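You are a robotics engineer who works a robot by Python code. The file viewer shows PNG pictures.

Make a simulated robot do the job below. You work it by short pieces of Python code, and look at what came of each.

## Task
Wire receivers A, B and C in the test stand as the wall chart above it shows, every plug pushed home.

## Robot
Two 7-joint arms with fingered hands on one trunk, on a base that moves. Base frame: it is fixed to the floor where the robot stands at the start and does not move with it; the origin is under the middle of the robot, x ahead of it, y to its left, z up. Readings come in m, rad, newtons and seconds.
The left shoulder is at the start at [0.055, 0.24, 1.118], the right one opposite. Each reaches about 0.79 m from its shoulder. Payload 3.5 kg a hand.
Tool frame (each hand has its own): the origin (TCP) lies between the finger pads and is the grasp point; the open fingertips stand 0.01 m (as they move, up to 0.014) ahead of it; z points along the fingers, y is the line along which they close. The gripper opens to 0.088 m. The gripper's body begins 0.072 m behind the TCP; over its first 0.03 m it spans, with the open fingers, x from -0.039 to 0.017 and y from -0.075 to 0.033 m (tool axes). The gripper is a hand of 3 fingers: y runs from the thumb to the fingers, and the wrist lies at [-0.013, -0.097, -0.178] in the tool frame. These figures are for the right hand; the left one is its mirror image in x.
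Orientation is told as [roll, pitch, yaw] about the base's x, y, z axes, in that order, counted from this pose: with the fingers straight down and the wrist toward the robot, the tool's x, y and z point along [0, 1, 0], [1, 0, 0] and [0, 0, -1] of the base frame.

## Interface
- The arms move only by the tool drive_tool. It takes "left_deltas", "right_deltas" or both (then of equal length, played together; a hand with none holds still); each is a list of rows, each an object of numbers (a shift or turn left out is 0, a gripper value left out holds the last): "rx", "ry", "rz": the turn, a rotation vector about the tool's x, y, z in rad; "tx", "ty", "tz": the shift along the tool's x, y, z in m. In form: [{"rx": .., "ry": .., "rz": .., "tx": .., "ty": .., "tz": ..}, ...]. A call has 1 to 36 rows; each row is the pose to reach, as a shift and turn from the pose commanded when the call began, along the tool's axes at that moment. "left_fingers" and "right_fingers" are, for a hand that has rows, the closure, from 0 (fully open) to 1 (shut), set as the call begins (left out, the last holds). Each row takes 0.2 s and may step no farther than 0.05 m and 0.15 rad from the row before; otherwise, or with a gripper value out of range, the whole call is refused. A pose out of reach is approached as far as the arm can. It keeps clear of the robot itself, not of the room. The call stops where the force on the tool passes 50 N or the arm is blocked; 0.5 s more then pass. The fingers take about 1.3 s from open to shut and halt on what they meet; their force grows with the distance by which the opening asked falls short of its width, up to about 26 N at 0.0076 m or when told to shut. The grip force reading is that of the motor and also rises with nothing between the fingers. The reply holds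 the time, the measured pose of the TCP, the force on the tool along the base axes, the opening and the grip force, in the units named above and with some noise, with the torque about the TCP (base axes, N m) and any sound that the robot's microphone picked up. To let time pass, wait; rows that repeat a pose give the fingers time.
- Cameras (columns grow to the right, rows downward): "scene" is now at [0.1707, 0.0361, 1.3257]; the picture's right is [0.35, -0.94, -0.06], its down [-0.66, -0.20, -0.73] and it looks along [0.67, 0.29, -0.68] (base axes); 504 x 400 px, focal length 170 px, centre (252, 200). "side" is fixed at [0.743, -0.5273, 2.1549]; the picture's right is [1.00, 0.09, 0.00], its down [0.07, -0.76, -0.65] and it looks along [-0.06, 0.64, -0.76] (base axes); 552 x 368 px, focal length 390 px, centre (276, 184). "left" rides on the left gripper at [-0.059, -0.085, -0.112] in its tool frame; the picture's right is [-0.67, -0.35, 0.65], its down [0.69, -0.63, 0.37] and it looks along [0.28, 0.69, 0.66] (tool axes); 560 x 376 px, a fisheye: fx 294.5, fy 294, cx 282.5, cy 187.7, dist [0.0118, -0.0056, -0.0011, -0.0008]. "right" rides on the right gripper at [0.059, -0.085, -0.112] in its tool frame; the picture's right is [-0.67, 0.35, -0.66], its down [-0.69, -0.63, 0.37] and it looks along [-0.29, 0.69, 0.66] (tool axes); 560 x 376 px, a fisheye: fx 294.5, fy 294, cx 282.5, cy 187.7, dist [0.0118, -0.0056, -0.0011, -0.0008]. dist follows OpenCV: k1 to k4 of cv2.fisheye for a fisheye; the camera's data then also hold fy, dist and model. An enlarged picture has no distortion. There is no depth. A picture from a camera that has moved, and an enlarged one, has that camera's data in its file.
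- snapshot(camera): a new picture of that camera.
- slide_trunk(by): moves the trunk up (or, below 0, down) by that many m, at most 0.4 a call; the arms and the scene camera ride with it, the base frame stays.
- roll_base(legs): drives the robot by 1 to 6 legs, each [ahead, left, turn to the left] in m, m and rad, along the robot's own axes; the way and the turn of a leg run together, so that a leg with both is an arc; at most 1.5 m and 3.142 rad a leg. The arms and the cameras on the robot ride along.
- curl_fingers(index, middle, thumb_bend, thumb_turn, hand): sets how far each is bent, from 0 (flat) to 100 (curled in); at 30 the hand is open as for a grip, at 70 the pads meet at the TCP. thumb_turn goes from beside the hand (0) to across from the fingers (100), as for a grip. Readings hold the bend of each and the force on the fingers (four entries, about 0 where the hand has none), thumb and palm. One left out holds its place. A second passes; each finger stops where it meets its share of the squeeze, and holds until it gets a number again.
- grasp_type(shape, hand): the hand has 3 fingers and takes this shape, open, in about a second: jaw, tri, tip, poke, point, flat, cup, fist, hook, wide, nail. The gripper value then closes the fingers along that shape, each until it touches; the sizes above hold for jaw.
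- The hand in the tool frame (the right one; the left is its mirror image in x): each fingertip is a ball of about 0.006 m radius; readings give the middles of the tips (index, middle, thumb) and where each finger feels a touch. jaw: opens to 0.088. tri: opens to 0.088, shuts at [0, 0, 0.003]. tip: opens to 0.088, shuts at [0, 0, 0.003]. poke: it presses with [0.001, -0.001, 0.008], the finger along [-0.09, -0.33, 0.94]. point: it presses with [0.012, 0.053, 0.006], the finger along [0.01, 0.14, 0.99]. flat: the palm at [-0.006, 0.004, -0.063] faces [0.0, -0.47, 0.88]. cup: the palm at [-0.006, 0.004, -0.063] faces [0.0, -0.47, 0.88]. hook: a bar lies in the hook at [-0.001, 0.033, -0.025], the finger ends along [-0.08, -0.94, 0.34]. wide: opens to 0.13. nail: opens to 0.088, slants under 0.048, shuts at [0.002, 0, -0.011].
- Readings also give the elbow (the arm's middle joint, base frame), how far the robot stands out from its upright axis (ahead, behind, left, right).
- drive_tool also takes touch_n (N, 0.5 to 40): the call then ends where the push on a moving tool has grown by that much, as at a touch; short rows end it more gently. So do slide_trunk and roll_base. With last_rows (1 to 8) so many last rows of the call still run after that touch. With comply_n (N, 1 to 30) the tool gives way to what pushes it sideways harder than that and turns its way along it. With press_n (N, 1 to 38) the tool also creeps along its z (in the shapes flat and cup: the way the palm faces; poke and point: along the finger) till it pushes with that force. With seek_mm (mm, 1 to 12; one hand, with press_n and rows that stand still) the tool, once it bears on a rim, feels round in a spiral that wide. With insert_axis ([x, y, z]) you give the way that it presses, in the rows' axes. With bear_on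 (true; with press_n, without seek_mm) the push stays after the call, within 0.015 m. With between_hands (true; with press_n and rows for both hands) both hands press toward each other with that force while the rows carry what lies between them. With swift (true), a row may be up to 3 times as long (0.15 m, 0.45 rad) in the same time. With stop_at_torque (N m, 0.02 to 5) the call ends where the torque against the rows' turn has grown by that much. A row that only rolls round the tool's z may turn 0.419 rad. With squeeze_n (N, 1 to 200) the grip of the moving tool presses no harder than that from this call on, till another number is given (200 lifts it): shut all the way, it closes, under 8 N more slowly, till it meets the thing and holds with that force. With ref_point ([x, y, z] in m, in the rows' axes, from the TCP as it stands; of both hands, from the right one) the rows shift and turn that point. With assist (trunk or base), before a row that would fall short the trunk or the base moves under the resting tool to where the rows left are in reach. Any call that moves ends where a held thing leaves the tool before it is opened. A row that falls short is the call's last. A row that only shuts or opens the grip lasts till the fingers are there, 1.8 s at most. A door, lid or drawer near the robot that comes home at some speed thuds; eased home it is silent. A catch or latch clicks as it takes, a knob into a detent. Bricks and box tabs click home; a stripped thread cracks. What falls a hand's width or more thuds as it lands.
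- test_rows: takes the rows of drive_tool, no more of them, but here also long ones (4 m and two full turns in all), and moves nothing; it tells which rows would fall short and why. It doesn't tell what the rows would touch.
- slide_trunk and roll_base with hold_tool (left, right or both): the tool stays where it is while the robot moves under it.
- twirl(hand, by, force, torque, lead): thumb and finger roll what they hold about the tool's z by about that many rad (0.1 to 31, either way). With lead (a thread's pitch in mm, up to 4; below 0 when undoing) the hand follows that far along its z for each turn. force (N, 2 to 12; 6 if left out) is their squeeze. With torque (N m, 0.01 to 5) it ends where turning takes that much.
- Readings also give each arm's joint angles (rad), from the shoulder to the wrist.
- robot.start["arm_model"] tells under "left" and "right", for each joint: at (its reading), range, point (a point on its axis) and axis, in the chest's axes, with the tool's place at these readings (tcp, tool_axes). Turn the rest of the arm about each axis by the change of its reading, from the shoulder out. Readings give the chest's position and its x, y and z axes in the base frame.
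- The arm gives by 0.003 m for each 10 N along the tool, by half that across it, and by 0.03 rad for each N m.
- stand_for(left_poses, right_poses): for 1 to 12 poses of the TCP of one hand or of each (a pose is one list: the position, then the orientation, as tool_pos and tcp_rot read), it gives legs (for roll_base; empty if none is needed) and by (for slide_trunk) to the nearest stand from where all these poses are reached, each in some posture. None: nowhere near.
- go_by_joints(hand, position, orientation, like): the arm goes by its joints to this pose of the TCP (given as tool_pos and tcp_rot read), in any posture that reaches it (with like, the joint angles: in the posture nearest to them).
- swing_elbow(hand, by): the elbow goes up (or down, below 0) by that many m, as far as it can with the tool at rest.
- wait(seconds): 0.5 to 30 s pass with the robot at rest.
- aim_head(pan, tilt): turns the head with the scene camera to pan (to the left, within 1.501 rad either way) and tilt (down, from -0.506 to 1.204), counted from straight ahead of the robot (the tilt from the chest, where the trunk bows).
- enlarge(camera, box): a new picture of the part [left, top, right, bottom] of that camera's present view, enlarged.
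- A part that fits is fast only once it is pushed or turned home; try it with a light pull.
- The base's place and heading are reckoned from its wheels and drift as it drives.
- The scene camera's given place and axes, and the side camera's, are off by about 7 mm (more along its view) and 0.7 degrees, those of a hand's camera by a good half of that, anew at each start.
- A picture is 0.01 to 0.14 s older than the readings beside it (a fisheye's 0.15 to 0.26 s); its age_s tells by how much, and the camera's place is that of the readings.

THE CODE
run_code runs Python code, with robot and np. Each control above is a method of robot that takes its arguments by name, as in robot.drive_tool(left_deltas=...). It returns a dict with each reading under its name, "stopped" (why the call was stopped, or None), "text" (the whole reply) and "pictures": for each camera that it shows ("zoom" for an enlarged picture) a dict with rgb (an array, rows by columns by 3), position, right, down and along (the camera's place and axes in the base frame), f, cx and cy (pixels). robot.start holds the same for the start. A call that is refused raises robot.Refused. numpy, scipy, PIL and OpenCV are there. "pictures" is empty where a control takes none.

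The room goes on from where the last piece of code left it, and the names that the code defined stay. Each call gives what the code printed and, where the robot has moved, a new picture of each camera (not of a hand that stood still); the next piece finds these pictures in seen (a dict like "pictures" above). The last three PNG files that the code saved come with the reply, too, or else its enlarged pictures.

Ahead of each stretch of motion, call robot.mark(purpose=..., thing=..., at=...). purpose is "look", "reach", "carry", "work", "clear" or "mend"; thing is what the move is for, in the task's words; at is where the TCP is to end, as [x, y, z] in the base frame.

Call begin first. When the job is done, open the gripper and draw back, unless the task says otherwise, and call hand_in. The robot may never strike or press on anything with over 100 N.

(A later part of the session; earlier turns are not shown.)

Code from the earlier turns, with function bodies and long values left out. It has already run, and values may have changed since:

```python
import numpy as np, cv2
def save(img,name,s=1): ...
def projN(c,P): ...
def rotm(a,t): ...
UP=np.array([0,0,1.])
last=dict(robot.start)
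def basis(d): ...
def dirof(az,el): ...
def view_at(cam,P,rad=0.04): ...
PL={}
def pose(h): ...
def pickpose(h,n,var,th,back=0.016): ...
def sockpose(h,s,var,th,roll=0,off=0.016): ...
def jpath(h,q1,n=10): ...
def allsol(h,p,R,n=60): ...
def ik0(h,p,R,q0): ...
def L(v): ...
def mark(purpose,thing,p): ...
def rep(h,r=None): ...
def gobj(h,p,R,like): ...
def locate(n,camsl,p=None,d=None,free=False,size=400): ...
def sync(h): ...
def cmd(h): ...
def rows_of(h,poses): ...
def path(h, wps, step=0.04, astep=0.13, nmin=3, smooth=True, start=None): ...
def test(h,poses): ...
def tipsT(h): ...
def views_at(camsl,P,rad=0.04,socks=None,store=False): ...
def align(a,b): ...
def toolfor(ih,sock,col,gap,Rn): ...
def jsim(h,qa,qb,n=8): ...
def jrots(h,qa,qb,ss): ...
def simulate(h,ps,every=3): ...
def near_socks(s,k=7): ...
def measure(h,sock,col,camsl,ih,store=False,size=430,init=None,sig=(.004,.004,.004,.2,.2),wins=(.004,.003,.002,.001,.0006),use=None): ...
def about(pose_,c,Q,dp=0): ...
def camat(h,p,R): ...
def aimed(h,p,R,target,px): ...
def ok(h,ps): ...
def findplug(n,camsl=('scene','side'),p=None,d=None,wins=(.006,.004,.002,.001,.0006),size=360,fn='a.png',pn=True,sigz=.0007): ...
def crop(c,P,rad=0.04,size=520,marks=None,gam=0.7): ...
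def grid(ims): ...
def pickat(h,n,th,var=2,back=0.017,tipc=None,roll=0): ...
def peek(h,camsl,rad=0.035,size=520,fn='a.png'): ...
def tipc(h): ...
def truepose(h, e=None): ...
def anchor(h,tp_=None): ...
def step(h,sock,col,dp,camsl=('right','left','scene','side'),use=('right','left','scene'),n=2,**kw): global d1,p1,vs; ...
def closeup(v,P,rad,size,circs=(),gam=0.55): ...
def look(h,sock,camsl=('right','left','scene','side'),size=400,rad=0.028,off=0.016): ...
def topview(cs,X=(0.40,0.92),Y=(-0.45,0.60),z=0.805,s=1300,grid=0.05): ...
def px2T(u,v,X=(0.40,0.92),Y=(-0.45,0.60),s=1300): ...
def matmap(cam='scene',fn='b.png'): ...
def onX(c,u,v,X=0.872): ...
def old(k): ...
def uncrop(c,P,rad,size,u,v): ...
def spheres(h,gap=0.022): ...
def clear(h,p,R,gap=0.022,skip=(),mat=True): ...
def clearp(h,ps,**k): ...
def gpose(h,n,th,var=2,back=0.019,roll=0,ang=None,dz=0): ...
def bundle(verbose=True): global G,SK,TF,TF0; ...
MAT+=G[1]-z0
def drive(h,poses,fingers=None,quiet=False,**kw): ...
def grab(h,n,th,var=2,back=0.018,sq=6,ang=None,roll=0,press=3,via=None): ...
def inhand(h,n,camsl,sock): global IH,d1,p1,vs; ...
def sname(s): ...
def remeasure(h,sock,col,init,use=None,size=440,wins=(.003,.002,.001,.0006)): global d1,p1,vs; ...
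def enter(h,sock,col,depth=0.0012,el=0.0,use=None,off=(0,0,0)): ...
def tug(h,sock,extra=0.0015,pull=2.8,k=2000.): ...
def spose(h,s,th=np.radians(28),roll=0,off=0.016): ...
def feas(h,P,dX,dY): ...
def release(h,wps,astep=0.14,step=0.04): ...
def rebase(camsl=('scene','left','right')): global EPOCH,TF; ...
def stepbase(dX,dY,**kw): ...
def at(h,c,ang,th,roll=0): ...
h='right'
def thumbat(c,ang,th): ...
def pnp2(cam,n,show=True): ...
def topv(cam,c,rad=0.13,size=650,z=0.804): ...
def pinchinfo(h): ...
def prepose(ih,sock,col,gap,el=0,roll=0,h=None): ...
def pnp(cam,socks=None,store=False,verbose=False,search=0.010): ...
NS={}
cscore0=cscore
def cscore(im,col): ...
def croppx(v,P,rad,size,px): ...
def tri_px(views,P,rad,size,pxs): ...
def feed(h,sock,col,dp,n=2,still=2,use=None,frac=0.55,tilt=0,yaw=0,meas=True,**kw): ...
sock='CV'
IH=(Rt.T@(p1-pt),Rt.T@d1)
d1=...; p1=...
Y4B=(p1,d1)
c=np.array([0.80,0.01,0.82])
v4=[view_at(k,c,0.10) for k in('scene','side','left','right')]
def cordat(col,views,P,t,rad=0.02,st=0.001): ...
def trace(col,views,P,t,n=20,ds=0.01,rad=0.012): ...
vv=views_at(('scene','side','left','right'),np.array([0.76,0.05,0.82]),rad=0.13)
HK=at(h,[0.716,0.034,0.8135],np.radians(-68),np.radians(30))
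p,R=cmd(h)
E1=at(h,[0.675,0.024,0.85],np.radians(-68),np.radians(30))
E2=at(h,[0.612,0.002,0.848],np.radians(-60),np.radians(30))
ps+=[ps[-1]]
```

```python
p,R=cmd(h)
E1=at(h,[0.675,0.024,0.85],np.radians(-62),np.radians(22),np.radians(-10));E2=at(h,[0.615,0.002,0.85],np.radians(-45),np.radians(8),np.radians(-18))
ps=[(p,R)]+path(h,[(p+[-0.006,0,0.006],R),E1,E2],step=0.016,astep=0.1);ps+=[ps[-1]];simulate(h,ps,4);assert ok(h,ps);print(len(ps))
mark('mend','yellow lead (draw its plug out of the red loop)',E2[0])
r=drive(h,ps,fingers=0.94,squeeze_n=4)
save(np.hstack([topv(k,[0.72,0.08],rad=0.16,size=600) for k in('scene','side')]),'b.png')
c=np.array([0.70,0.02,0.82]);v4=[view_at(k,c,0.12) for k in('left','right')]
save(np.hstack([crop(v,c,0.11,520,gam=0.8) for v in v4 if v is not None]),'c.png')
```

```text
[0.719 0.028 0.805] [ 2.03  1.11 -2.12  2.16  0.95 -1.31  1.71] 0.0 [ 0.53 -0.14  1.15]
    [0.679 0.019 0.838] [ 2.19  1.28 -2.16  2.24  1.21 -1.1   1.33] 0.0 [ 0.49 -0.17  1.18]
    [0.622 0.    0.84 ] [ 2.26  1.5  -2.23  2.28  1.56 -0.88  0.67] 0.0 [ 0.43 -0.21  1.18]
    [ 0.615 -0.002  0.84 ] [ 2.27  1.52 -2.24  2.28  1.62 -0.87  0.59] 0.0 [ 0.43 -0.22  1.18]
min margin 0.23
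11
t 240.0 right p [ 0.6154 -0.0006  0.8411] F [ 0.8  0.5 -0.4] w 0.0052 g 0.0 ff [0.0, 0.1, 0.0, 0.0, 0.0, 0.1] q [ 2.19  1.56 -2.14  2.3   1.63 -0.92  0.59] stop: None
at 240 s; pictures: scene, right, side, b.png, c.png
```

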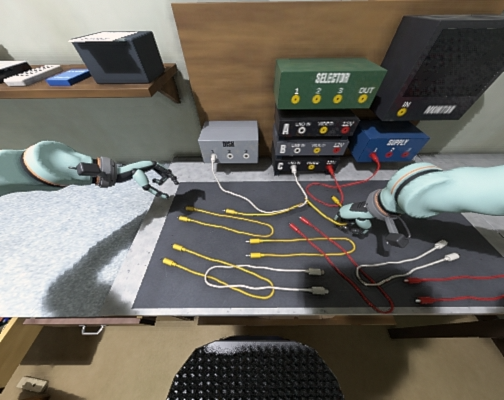

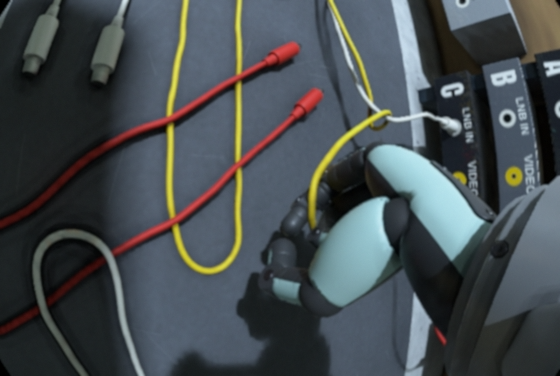

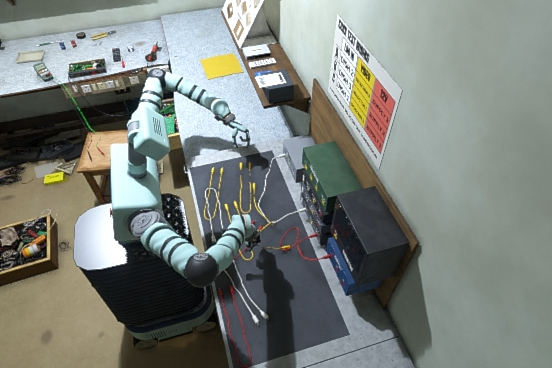

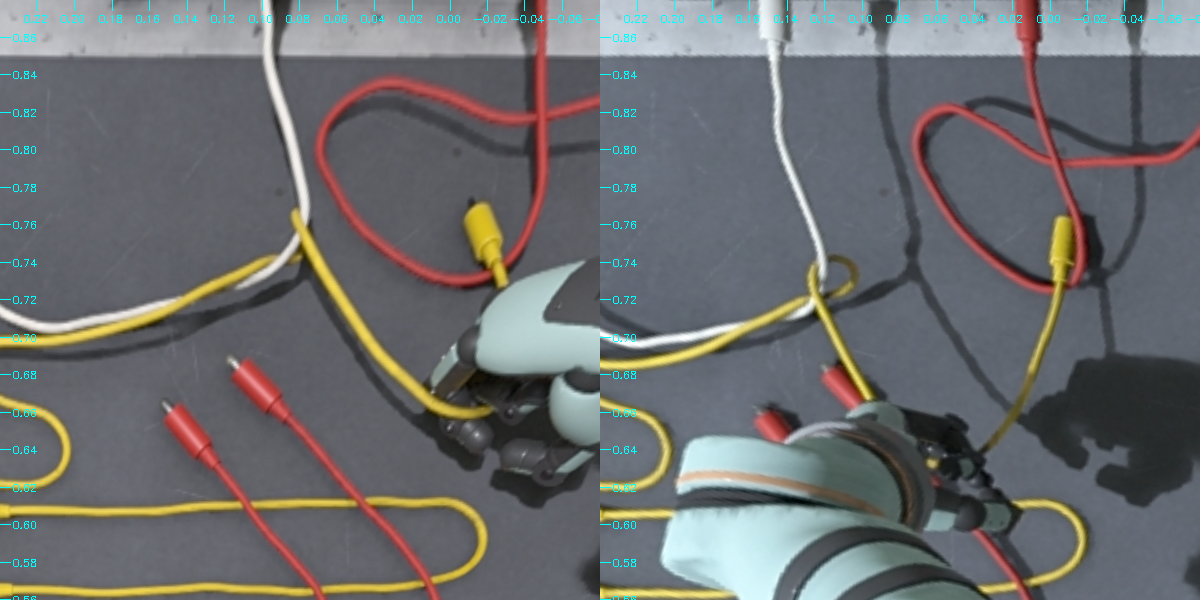

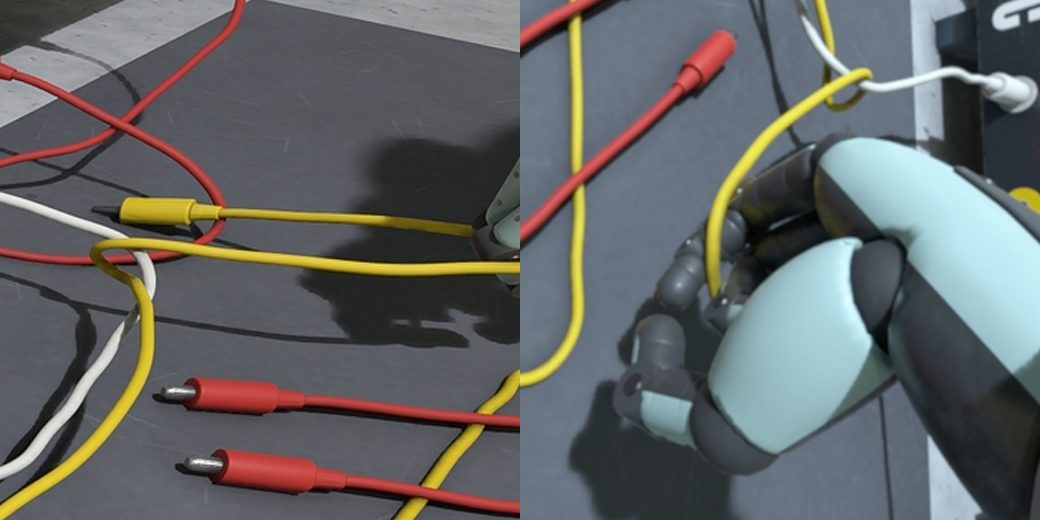

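```python
E3=at(h,[0.585,0.088,0.86],np.radians(-45),np.radians(0),np.radians(-22))
ps=path(h,[E3],step=0.016,astep=0.1);ps+=[ps[-1]];simulate(h,ps,4);assert ok(h,ps);print(len(ps))
mark('mend','yellow lead (draw its plug out of the red loop)',E3[0])
r=drive(h,ps)
save(np.hstack([topv(k,[0.70,0.15],rad=0.2,size=700) for k in('scene','side')]),'b.png')
c=np.array([0.70,0.02,0.82]);v4=[view_at(k,c,0.12) for k in('left','right')]
save(np.hstack([crop(v,c,0.11,520,gam=0.8) for v in v4 if v is not None]),'c.png')
```

```text
[0.613 0.004 0.84 ] [ 2.19  1.52 -2.14  2.29  1.65 -0.93  0.61] 0.0 [ 0.43 -0.22  1.17]
    [0.595 0.054 0.846] [ 2.23  1.38 -2.11  2.31  1.74 -0.94  0.78] 0.0 [ 0.46 -0.19  1.19]
    [0.583 0.084 0.85 ] [ 2.24  1.29 -2.08  2.31  1.79 -0.94  0.86] 0.0 [ 0.48 -0.17  1.19]
min margin 0.2
9
t 242.5 right p [0.585  0.0858 0.8503] F [0.3 0.1 0.1] w 0.0056 g 0.0 ff [0.1, 0.0, 0.0, 0.0, 0.0, 0.0] q [ 2.28  1.31 -2.1   2.33  1.81 -0.94  0.86] stop: None
at 242 s; pictures: scene, right, side, b.png, c.png
```

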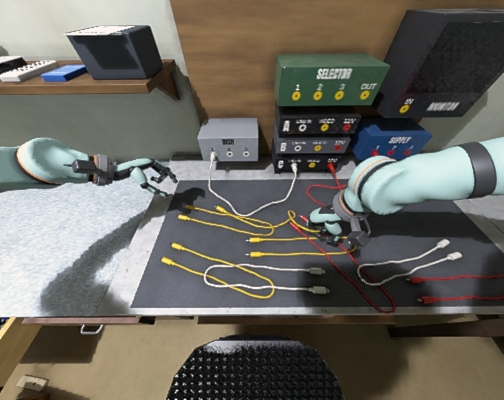

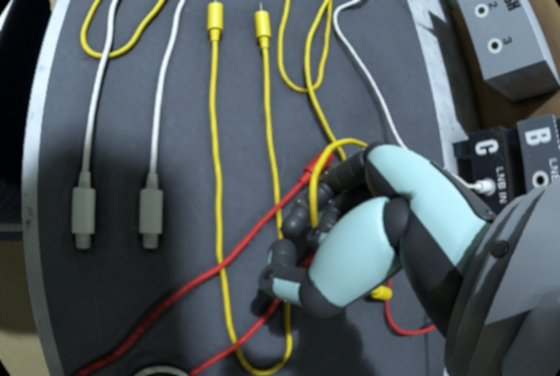

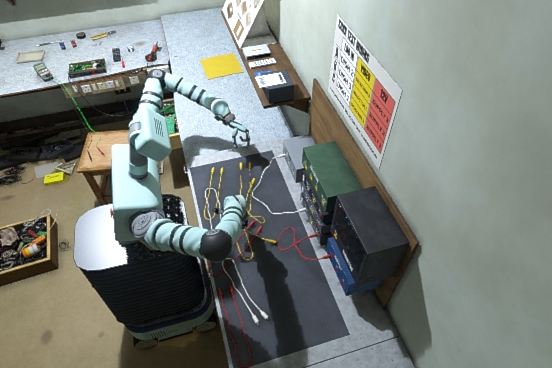

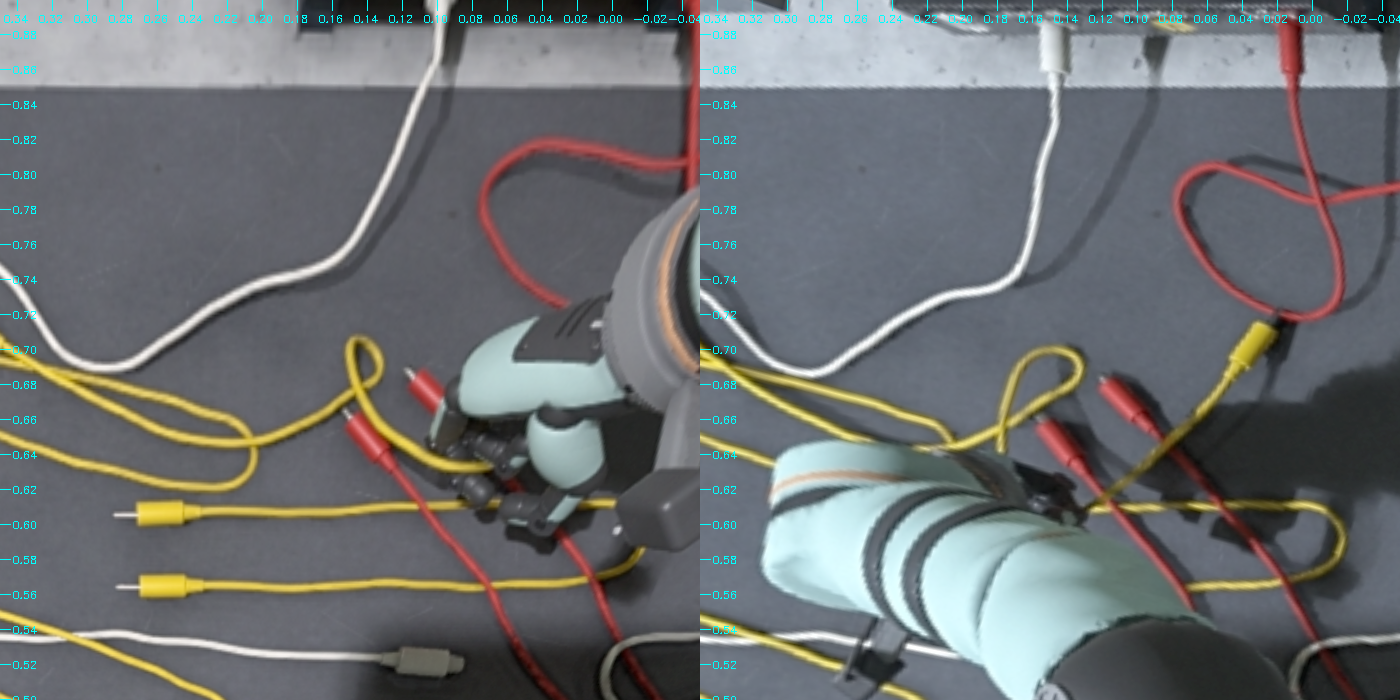

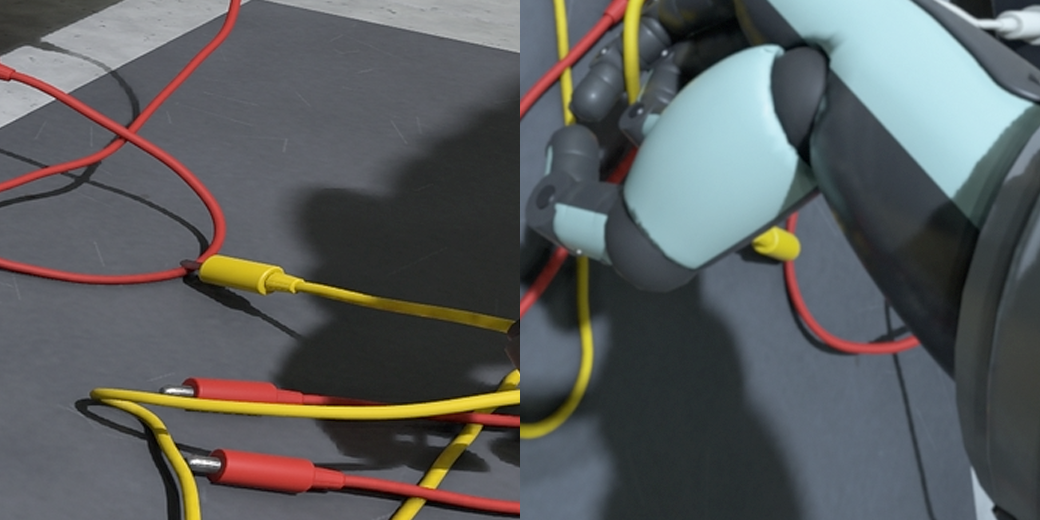

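```python
E4=at(h,[0.572,0.10,0.828],np.radians(-45),np.radians(0),np.radians(-22))
ps=path(h,[E4],step=0.014,astep=0.1);assert ok(h,ps)
r=drive(h,ps)
E5=at(h,[0.592,0.112,0.832],np.radians(-45),np.radians(2),np.radians(-20));E6=at(h,[0.635,0.095,0.885],np.radians(-40),np.radians(15),np.radians(-10))
ps=[E4]+path(h,[E5,E6],step=0.016,astep=0.1);ps+=[ps[-1]];assert ok(h,ps)
mark('clear','yellow lead',E6[0])
r=drive(h,ps,fingers=0.55,squeeze_n=200)
save(np.hstack([topv(k,[0.68,0.2],rad=0.22,size=700) for k in('scene','side')]),'b.png')
c=np.array([0.66,0.06,0.82]);v4=[view_at(k,c,0.12) for k in('left','right')]
save(np.hstack([crop(v,c,0.11,520,gam=0.8) for v in v4 if v is not None]),'c.png')
```

```text
t 243.7 right p [0.5698 0.0976 0.8187] F [ 1.1 -0.9 -0.2] w 0.0056 g 0.0 ff [0.0, 0.1, 0.0, 0.1, 0.0, 0.0] q [ 2.2   1.23 -2.1   2.36  1.62 -0.89  1.02] stop: None
t 246.8 right p [0.6372 0.0932 0.875 ] F [ 0.3 -1.3 -0.3] w 0.0407 g 0.0 ff [0.0, 0.0, 0.0, 0.0, 0.0, 0.1] q [ 2.28  1.31 -2.05  2.34  1.43 -0.92  0.92] stop: None
at 247 s; pictures: scene, right, side, b.png, c.png
```

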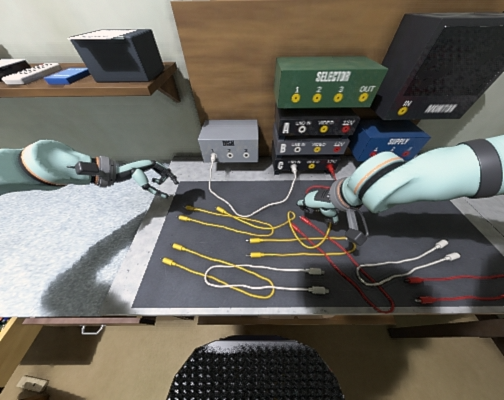

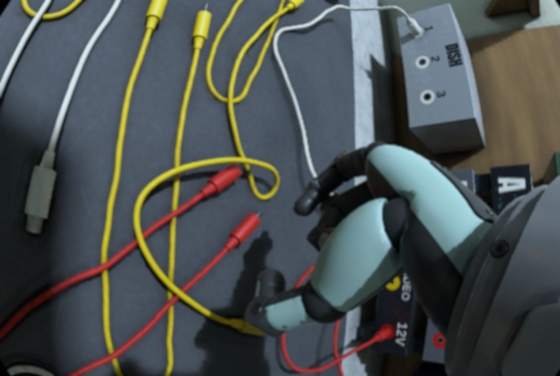

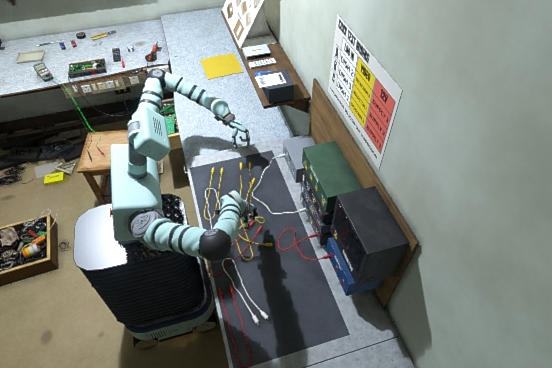

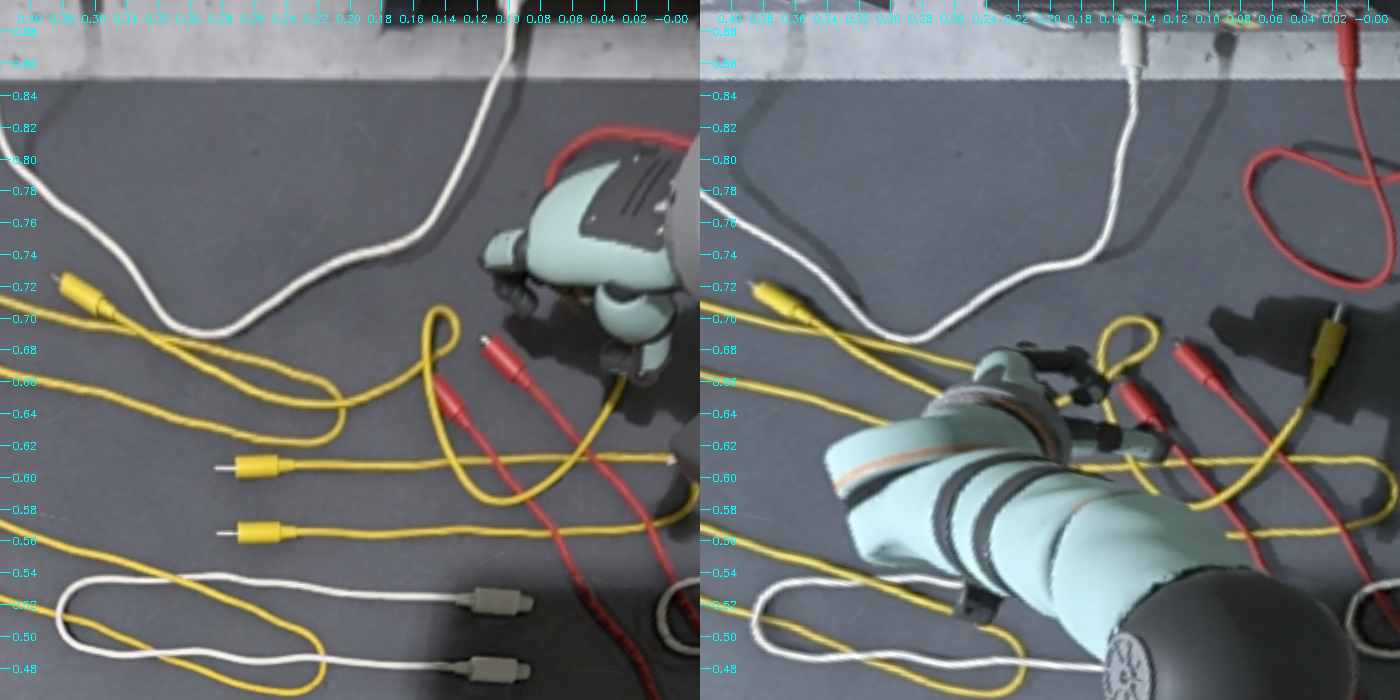

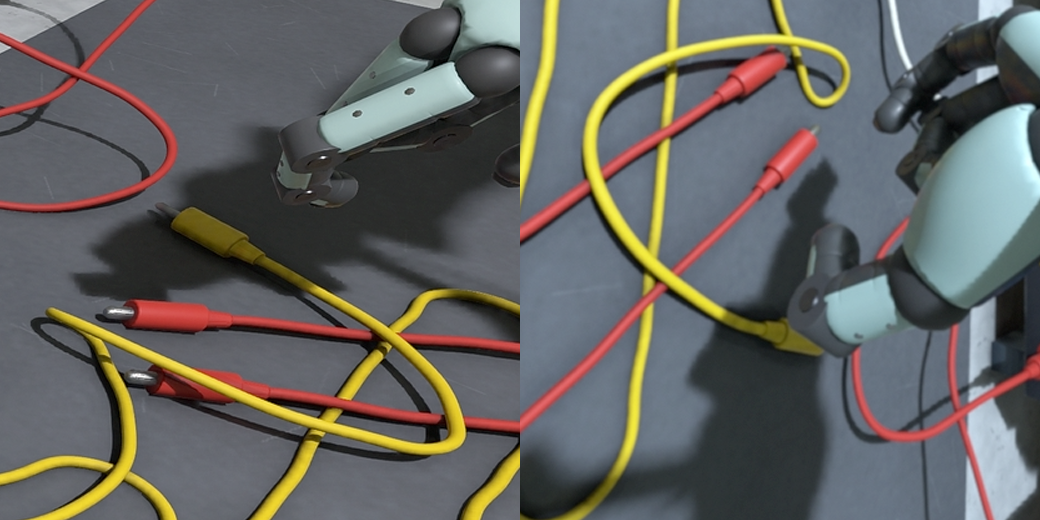

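```python
findplug('y4b',('side','left','right'),p=[0.696,0.02],d=dirof(np.radians(-13),0),fn=None)
TH=np.radians(34)
hov=gpose(h,'y4b',TH,back=0.018,dz=0.02)
ps=path(h,[(hov[0]+[-0.012,0.01,0.03],hov[1]),hov],step=0.025,astep=0.12);ps+=[ps[-1]]*2
clearp(h,ps,gap=0.025);assert ok(h,ps)
mark('mend','yellow lead plug (grip it anew)',gpose(h,'y4b',TH)[0])
r=drive(h,ps,fingers=0.75)
findplug('y4b',('right','scene','side','left'));tpz=truepose(h);print(tpz[0],cmd(h)[0],pose(h)[0],NS)
```

```text
fit p [0.6974 0.0166 0.8077] az -19.0 el -0.2 n [54, 56, 32] sd mm [0.09 0.1  0.09] deg [0.4 0.3] 
clearance 31.9 mm idxPIP-mat row 7/10
t 249.6 right p [0.6885 0.0227 0.8187] F [ 0.3  0.3 -0.5] w 0.0225 g 0.1 ff [0.0, 0.1, 0.0, 0.0, 0.1, 0.1] q [ 1.84  1.57 -1.98  2.27  0.56 -0.46  0.56] stop: None
fit p [0.6973 0.0163 0.8074] az -19.6 el -0.4 n [54, 25, 41, 46] sd mm [0.09 0.11 0.09] deg [0.4 0.3] 
[0.6896 0.0218 0.82  ] [0.6876 0.0205 0.8185] [0.6885 0.0227 0.8187] {'right': 3, 'left': 9, 'scene': 16, 'side': 6}
at 250 s; pictures: scene, right, side, a.png
```

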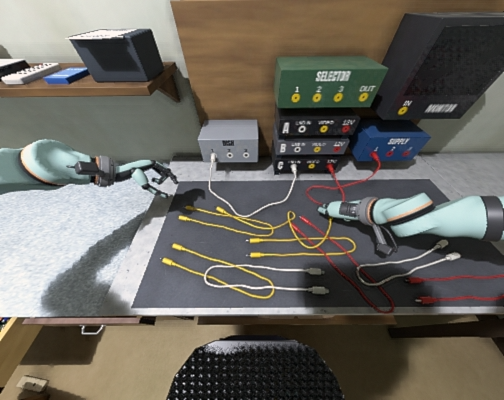

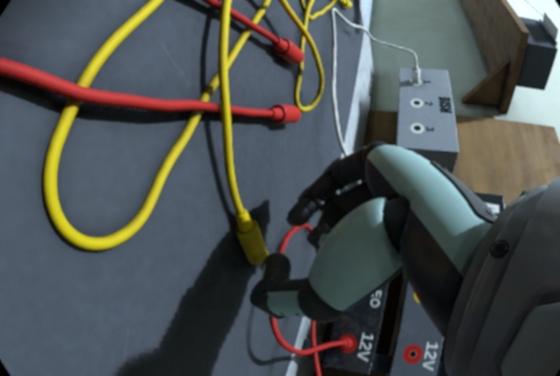

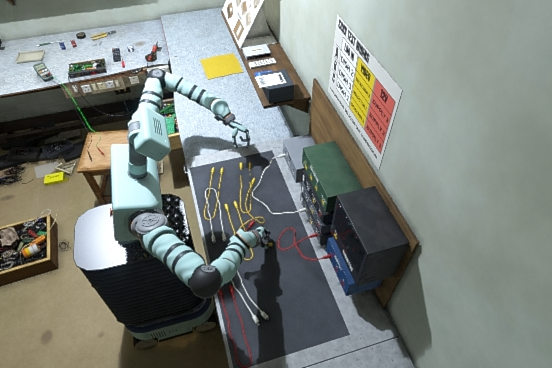

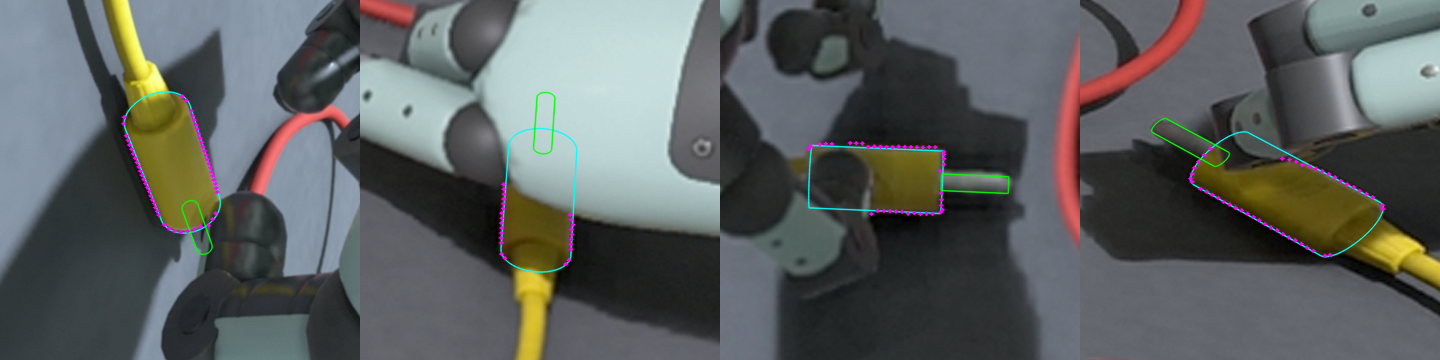

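```python
def grab(h,n,th,var=2,back=0.018,sq=9,ang=None,roll=0,press=7,via=None,purpose='reach'):
    pg,Rg=gpose(h,n,th,var,back,roll,ang);mark(purpose,{'r':'red','w':'white','y':'yellow'}[n[0]]+' lead plug',pg)
    ps=path(h,(via or [(pg+[0,0,0.010],Rg)])+[(pg+[0,0,-0.0005],Rg)],step=0.012,astep=0.07);assert ok(h,ps)
    r=drive(h,ps,touch_n=press,quiet=True)
    p,R=cmd(h);dn=L(R.T@-UP)
    for i in range(3):
        ff=last[h+'_finger forces']
        if ff[0]+ff[4]>press*0.45: break
        r=drive(h,[(p,R)]*2,press_n=press,insert_axis=dn,quiet=True);p,R=cmd(h)
    rep(h)
    r=drive(h,[(p,R)]*5,fingers=1.0,squeeze_n=sq,press_n=press,insert_axis=dn);t=np.array(last[h+'_fingertips']);print(t[[0,2]],last.get(h+'_touch'))
    sep=np.linalg.norm(t[0]-t[2]);print('tip separation %.1f'%(sep*1000));return sep
anchor(h,tpz)
sep=grab(h,'y4b',TH,back=0.018,purpose='mend')
inhand(h,'y4b',('right','left','side','scene'),sock);pinchinfo(h)
```

```text
t 252.0 right p [0.6858 0.0216 0.7988] F [ 0.9 -1.5  8.2] w 0.0228 g 0.2 ff [4.8, 0.1, 0.0, 0.0, 3.3, 0.0] q [ 1.72  1.54 -1.91  2.26  0.45 -0.48  0.65] stop: None
t 253.5 right p [0.6856 0.0241 0.7983] F [1.  2.  4.7] w 0.0107 g 9.0 ff [9.1, 0.1, 0.0, 0.0, 4.4, 0.0] q [ 1.72  1.54 -1.91  2.26  0.45 -0.48  0.65] stop: None
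[[ 0.0028  0.0102 -0.0112]
 [ 0.0022 -0.0107 -0.0135]] [[0.0041, 0.0059, -0.0077], None, [0.0014, -0.006, -0.0112]]
tip separation 21.0
fit p [0.6982 0.0187 0.8073] az -20.8 el -1.1 n [36, 14, 47, 0] sd mm [0.1  0.15 0.12] deg [0.7 0.5] 
tip-socket mm [-161.6  -34.6  -44.3] shoulder [-173.8  -29.9  -44.1] in hand [-0.0164 -0.0009  0.0002] [-0.8193 -0.023   0.5729]
IH (array([-0.0143, -0.001 ,  0.001 ]), array([-0.8181, -0.024 ,  0.5745]))
pinch 21.4 mm behind shoulder; axis-pinch [ 0.7 -0.3  1. ] theta 35.1 yaw -1.4
at 254 s; pictures: scene, right, side, a.png
```

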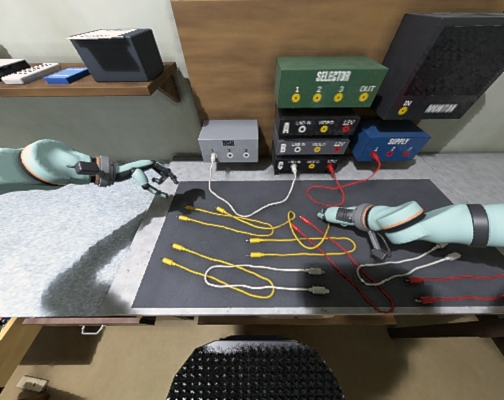

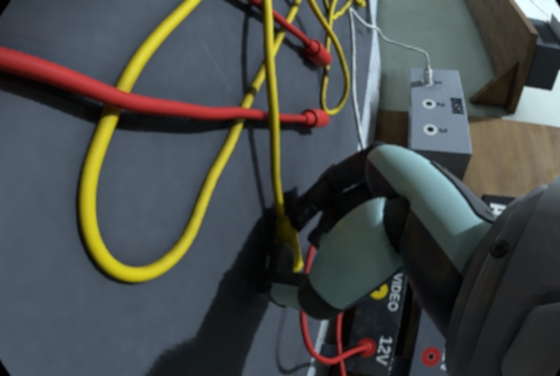

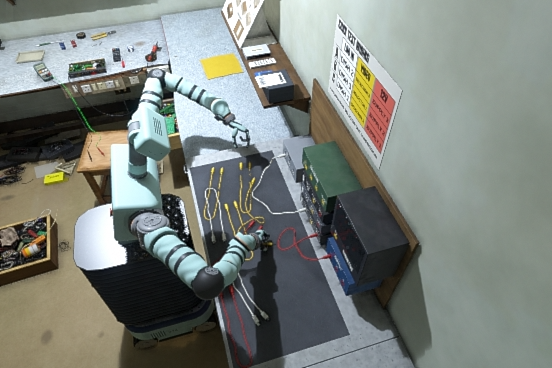

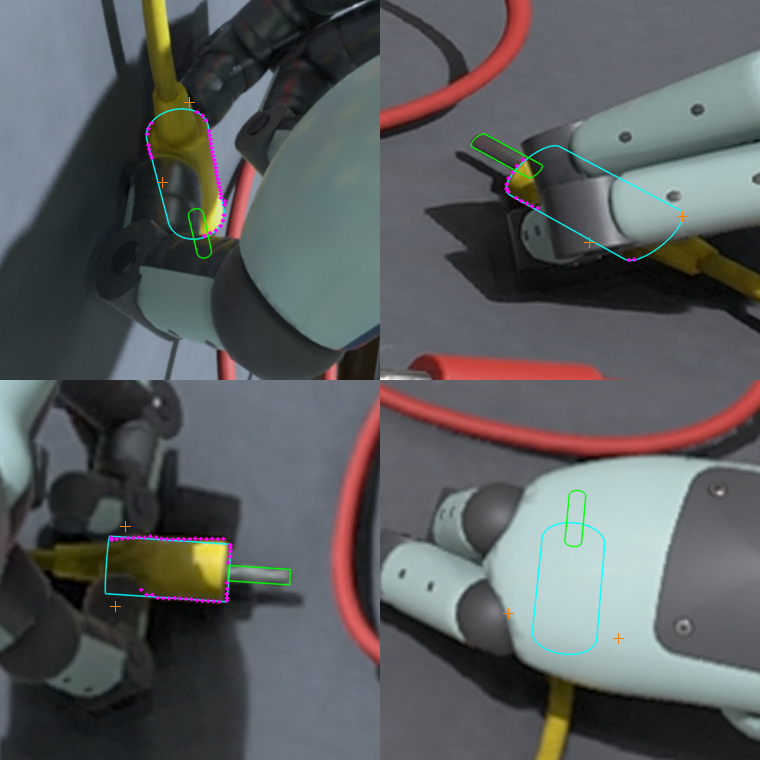

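```python
c=tipsT(h)[[0,2]].mean(0)
v4=[view_at(k,c,0.03) for k in('right','left','side')]
save(np.hstack([crop(v,c,0.028,560,gam=0.5) for v in v4 if v is not None]),'b.png')
print(last[h+'_bend'],last[h+'_width'],truepose(h)[0],pose(h)[0],tipsT(h))
```

```text
[74.0, 94.0, 50.0, 100.0] 0.0107 [0.6868 0.0238 0.8001] [0.6856 0.0241 0.7983] [[0.6809 0.0365 0.8061]
 [0.6681 0.0269 0.8368]
 [0.6732 0.0171 0.8083]]
at 254 s; pictures: b.png
```

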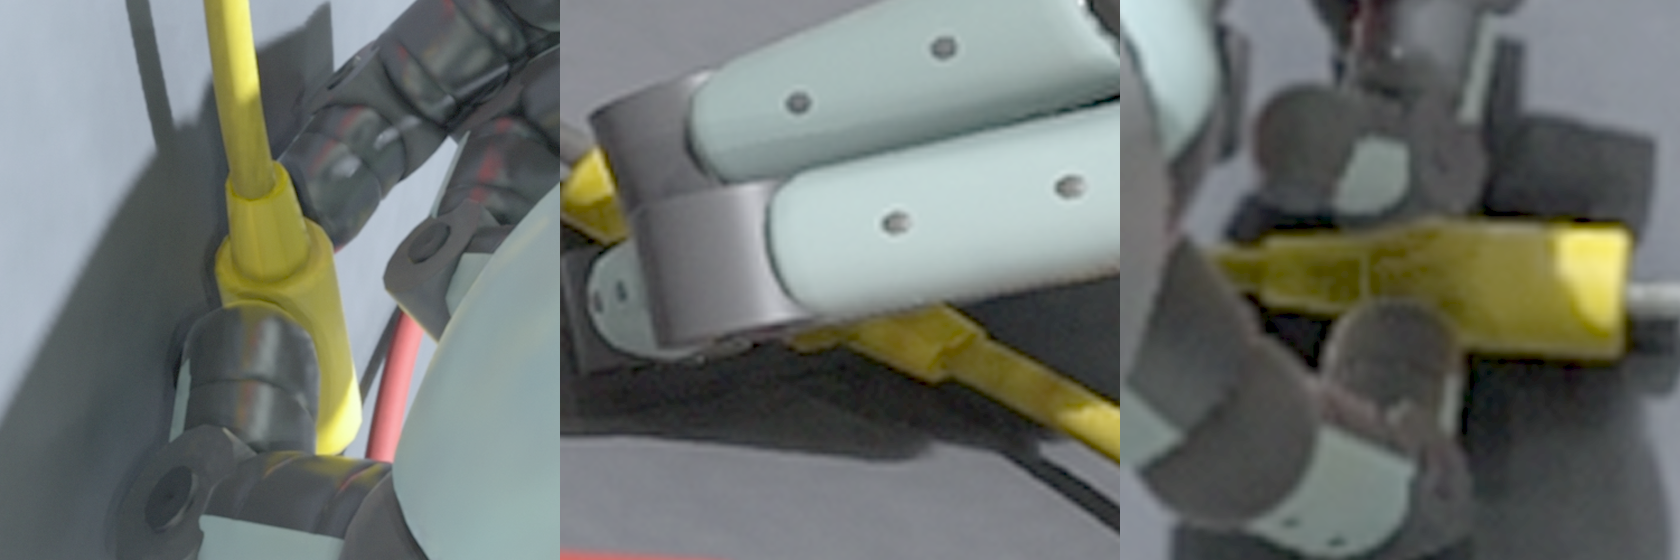

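```python
PL['y4b']=(p1.copy(),dirof(np.arctan2(d1[1],d1[0]),0))
tpz=truepose(h);anchor(h,tpz);p,R=cmd(h)
TH0=np.radians(2)
G=gpose(h,'y4b',TH0,back=0.018,dz=0.006)
ps=[(p+[0,0,0.002],R)];ps+=path(h,[G],start=ps[-1],astep=0.13);assert ok(h,ps)
mark('mend','yellow lead plug (grip it anew)',G[0])
r=drive(h,ps,fingers=0.76,squeeze_n=200)
findplug('y4b',('right','side','left'),fn=None);anchor(h)
sep=grab(h,'y4b',TH0,back=0.018,sq=6,press=3,via=[gpose(h,'y4b',TH0,back=0.018,dz=0.004)],purpose='mend')
inhand(h,'y4b',('right','left','side','scene'),sock);pinchinfo(h)
c=tipsT(h)[[0,2]].mean(0)
v4=[view_at(k,c,0.03) for k in('right','left','scene')]
save(np.hstack([crop(v,c,0.028,520,gam=0.5) for v in v4 if v is not None]),'b.png')
print(truepose(h)[0],pose(h)[0],tipsT(h))
```

```text
t 256.3 right p [0.6827 0.0231 0.799 ] F [-0.6  1.1 -0.2] w 0.0218 g 0.1 ff [0.1, 0.0, 0.0, 0.0, 0.0, 0.0] q [ 1.2   1.45 -1.1   1.92  2.07 -0.89 -0.38] stop: None
fit p [0.6979 0.0171 0.8083] az -22.9 el -0.5 n [45, 0, 26] sd mm [0.18 0.16 0.14] deg [0.7 0.4] 
t 257.7 right p [0.6845 0.0239 0.796 ] F [0.6 1.2 2.6] w 0.0209 g 0.0 ff [2.7, 0.0, 0.1, 0.0, 0.1, 0.0] q [ 1.19  1.45 -1.11  1.93  2.04 -0.86 -0.35] stop: stopped in row 3 (right hand): the force on the tool changed by as much as was asked; the commanded pose now lies on the row's line, as far along as the tool got
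t 260.2 right p [0.6843 0.0236 0.7956] F [ 1.1 -0.   2.9] w 0.0071 g 5.9 ff [9.0, 0.1, 0.0, 0.1, 5.2, 0.0] q [ 1.19  1.45 -1.11  1.93  2.04 -0.86 -0.35] stop: None
[[ 0.003   0.0076 -0.01  ]
 [ 0.0028 -0.0121 -0.0123]] [[0.003, 0.0053, -0.0079], None, [0.0027, -0.0084, -0.0117]]
tip separation 19.8
fit p [0.6974 0.0167 0.8076] az -20.8 el -0.5 n [38, 22, 0, 45] sd mm [0.16 0.11 0.16] deg [0.4 0.5] 
tip-socket mm [-162.5  -36.5  -43.9] shoulder [-174.6  -31.9  -43.8] in hand [-0.015  -0.0012 -0.0116] [-0.9986  0.0394  0.0354]
IH (array([-0.015 , -0.0012, -0.012 ]), array([-0.9987,  0.0354,  0.0363]))
pinch 17.9 mm behind shoulder; axis-pinch [-0.   0.4 -1.5] theta 2.1 yaw 2.0
[0.6843 0.0236 0.7952] [0.6843 0.0236 0.7956] [[0.6843 0.0319 0.8055]
 [0.6894 0.019  0.8443]
 [0.6767 0.0137 0.8078]]
at 260 s; pictures: scene, right, side, a.png, b.png
```

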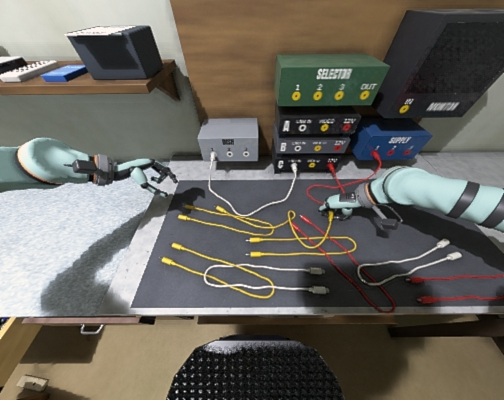

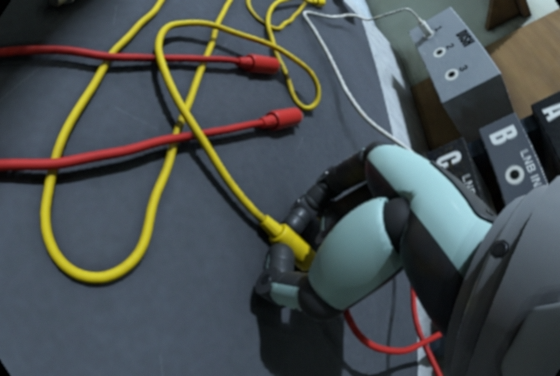

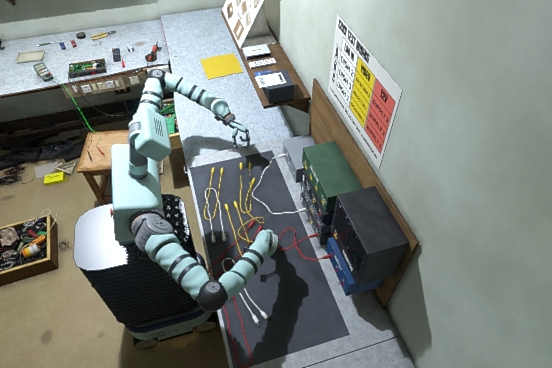

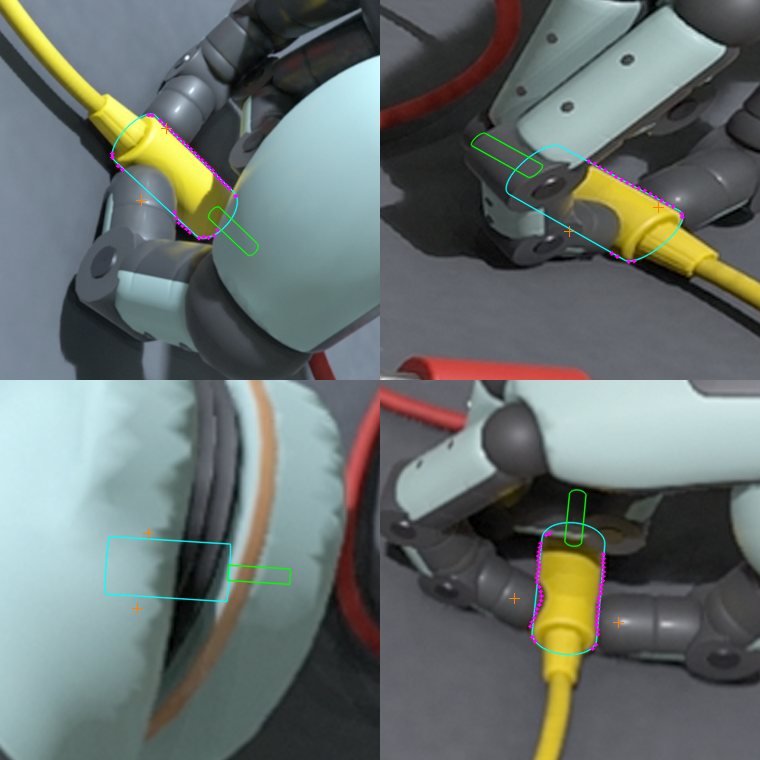

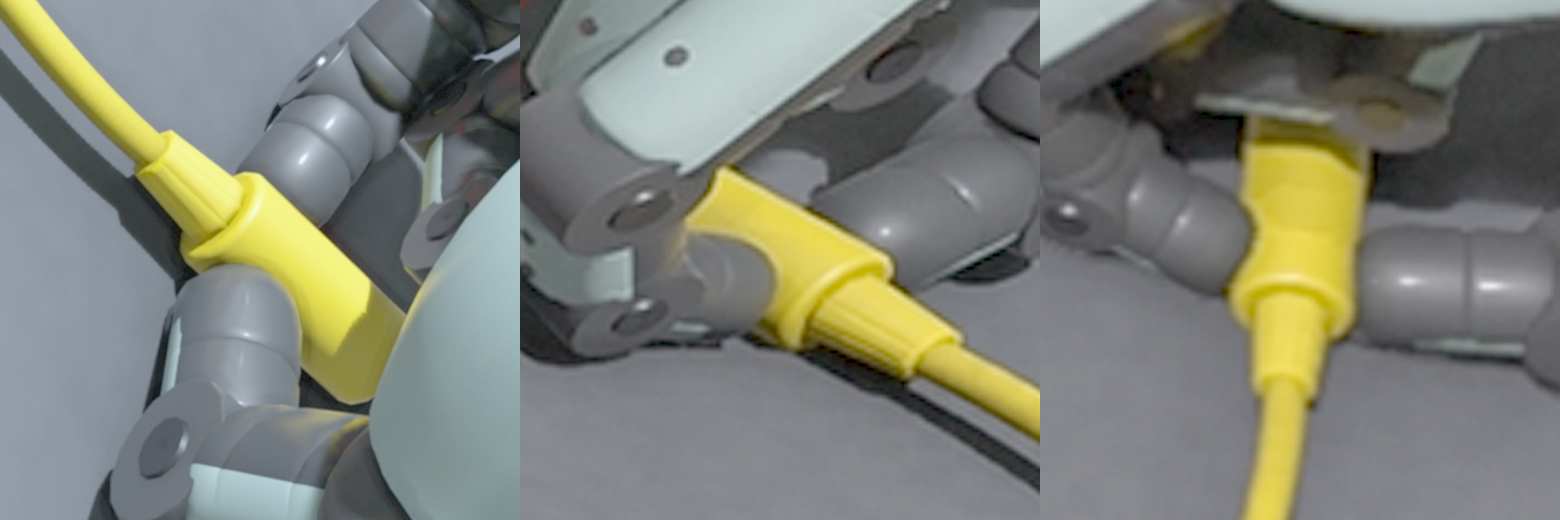

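```python
def leanrows(h,dth,rise=0.0018,n=6):
    p,R=cmd(h);c=p+R@np.array(last[h+'_fingertips'])[[0,2]].mean(0);d=R@IH[1];d[2]=0;d/=np.linalg.norm(d);ax=np.cross(d,UP);a=np.radians(dth)
    ss=(np.arange(n)+1)/n;ss=0.5*ss+0.5*(3*ss**2-2*ss**3)
    return [about((p,R),c,rotm(ax,a*s),-d*0.006*a*s+UP*rise*np.sin(s*np.pi/2)) for s in ss]
ps=leanrows(h,44,n=7);ps+=[ps[-1]];print(ps[-1][1][:,2]);clearp(h,ps,gap=0.01);assert ok(h,ps)
mark('mend','yellow lead plug (grip it anew)',ps[-1][0])
r=drive(h,ps);print(last[h+'_fingertips'],last.get(h+'_touch'))
PL['y4b']=(p1-0.004*d1+[0,0,0.004],dirof(np.arctan2(d1[1],d1[0]),np.radians(12)))
inhand(h,'y4b',('right','left','side','scene'),sock);pinchinfo(h)
```

```text
[ 0.6657 -0.2576 -0.7003]
clearance 11.9 mm idxPIP-mat row 6/8
t 262.1 right p [0.6848 0.0217 0.8027] F [ 1.  -0.8  0. ] w 0.0059 g 6.1 ff [5.3, 0.1, 0.0, 0.1, 5.3, 0.1] q [ 0.8   1.46 -0.9   2.35  0.49 -0.83  0.43] stop: None
[[0.0025, 0.0062, -0.0116], [-0.0078, -0.0023, -0.0485], [0.0022, -0.0104, -0.0119]] [[0.0022, 0.0041, -0.0104], None, [0.0017, -0.0071, -0.011]]
fit p [0.691  0.0182 0.8153] az -28.4 el 22.6 n [33, 13, 45, 0] sd mm [0.17 0.16 0.15] deg [1.2 1. ] 
tip-socket mm [-170.4  -36.1  -31.1] shoulder [-181.   -30.4  -36.1] in hand [-0.014  -0.0005 -0.0037] [-0.9175 -0.0833  0.389 ]
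IH (array([-0.0131, -0.0019, -0.0046]), array([-0.9173, -0.0874,  0.3885]))
pinch 16.9 mm behind shoulder; axis-pinch [0.1 1.7 0.5] theta 22.9 yaw -5.0
at 262 s; pictures: scene, right, side, a.png
```

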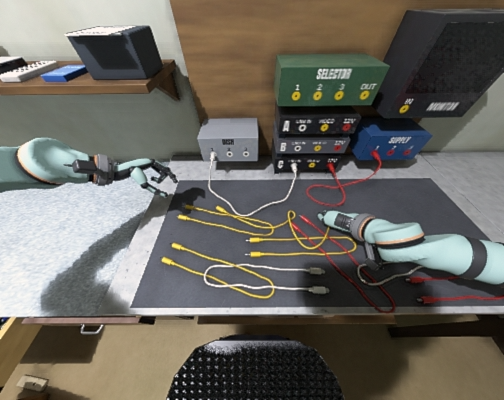

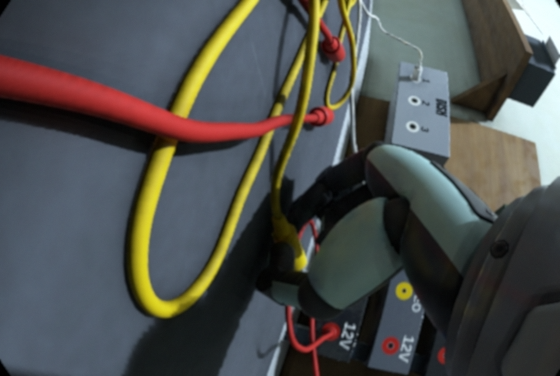

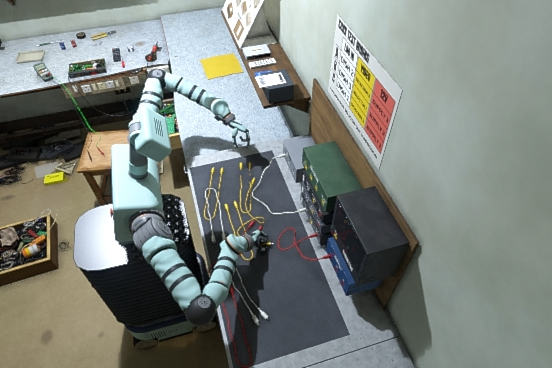

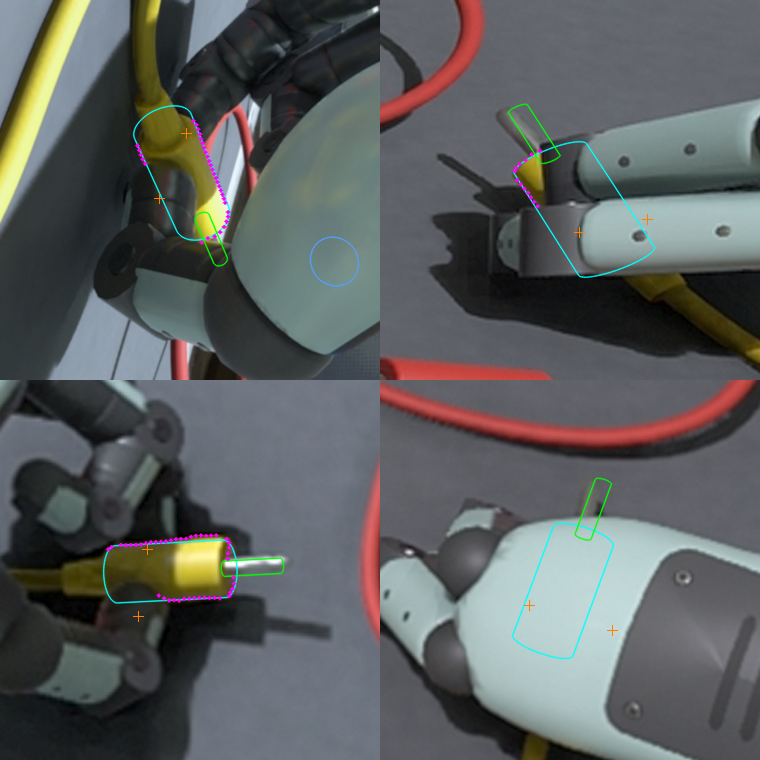

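```python
best=None
for z,el,az in((0.816,12,-22),(0.818,15,-24),(0.814,8,-20)):
    PL['y4b']=(np.array([0.692,0.019,z]),dirof(np.radians(az),np.radians(el)))
    inhand(h,'y4b',('right','left','side'),sock);pinchinfo(h)
c=tipsT(h)[[0,2]].mean(0)
v4=[view_at(k,c,0.03) for k in('right','left','side')]
save(np.hstack([crop(v,c,0.03,520,gam=0.5) for v in v4 if v is not None]),'b.png')
```

```text
fit p [0.6909 0.0184 0.8153] az -27.6 el 21.9 n [33, 13, 44] sd mm [0.16 0.16 0.15] deg [1.2 1. ] 
tip-socket mm [-170.4  -35.8  -31.3] shoulder [-181.1  -30.2  -36.1] in hand [-0.0138 -0.0003 -0.0038] [-0.9136 -0.071   0.4004]
IH (array([-0.0131, -0.0018, -0.0046]), array([-0.9135, -0.0749,  0.4   ]))
pinch 16.9 mm behind shoulder; axis-pinch [0.  1.6 0.4] theta 23.6 yaw -4.3
fit p [0.6911 0.0184 0.8152] az -27.3 el 21.5 n [33, 13, 45] sd mm [0.15 0.15 0.14] deg [1.2 1. ] 
tip-socket mm [-170.2  -35.7  -31.4] shoulder [-180.9  -30.2  -36.2] in hand [-0.0139 -0.0003 -0.0036] [-0.9109 -0.066   0.4073]
IH (array([-0.0132, -0.0018, -0.0044]), array([-0.9108, -0.0695,  0.4069]))
pinch 17.1 mm behind shoulder; axis-pinch [0.1 1.5 0.4] theta 24.0 yaw -4.0
fit p [0.6909 0.0184 0.8151] az -27.7 el 21.7 n [32, 13, 44] sd mm [0.15 0.15 0.14] deg [1.2 0.9] 
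tip-socket mm [-170.4  -35.8  -31.4] shoulder [-181.1  -30.2  -36.3] in hand [-0.0138 -0.0004 -0.0037] [-0.9121 -0.0731  0.4034]
IH (array([-0.0132, -0.0019, -0.0044]), array([-0.912 , -0.0763,  0.403 ]))
pinch 17.1 mm behind shoulder; axis-pinch [0.1 1.5 0.5] theta 23.8 yaw -4.4
at 262 s; pictures: a.png, b.png
```

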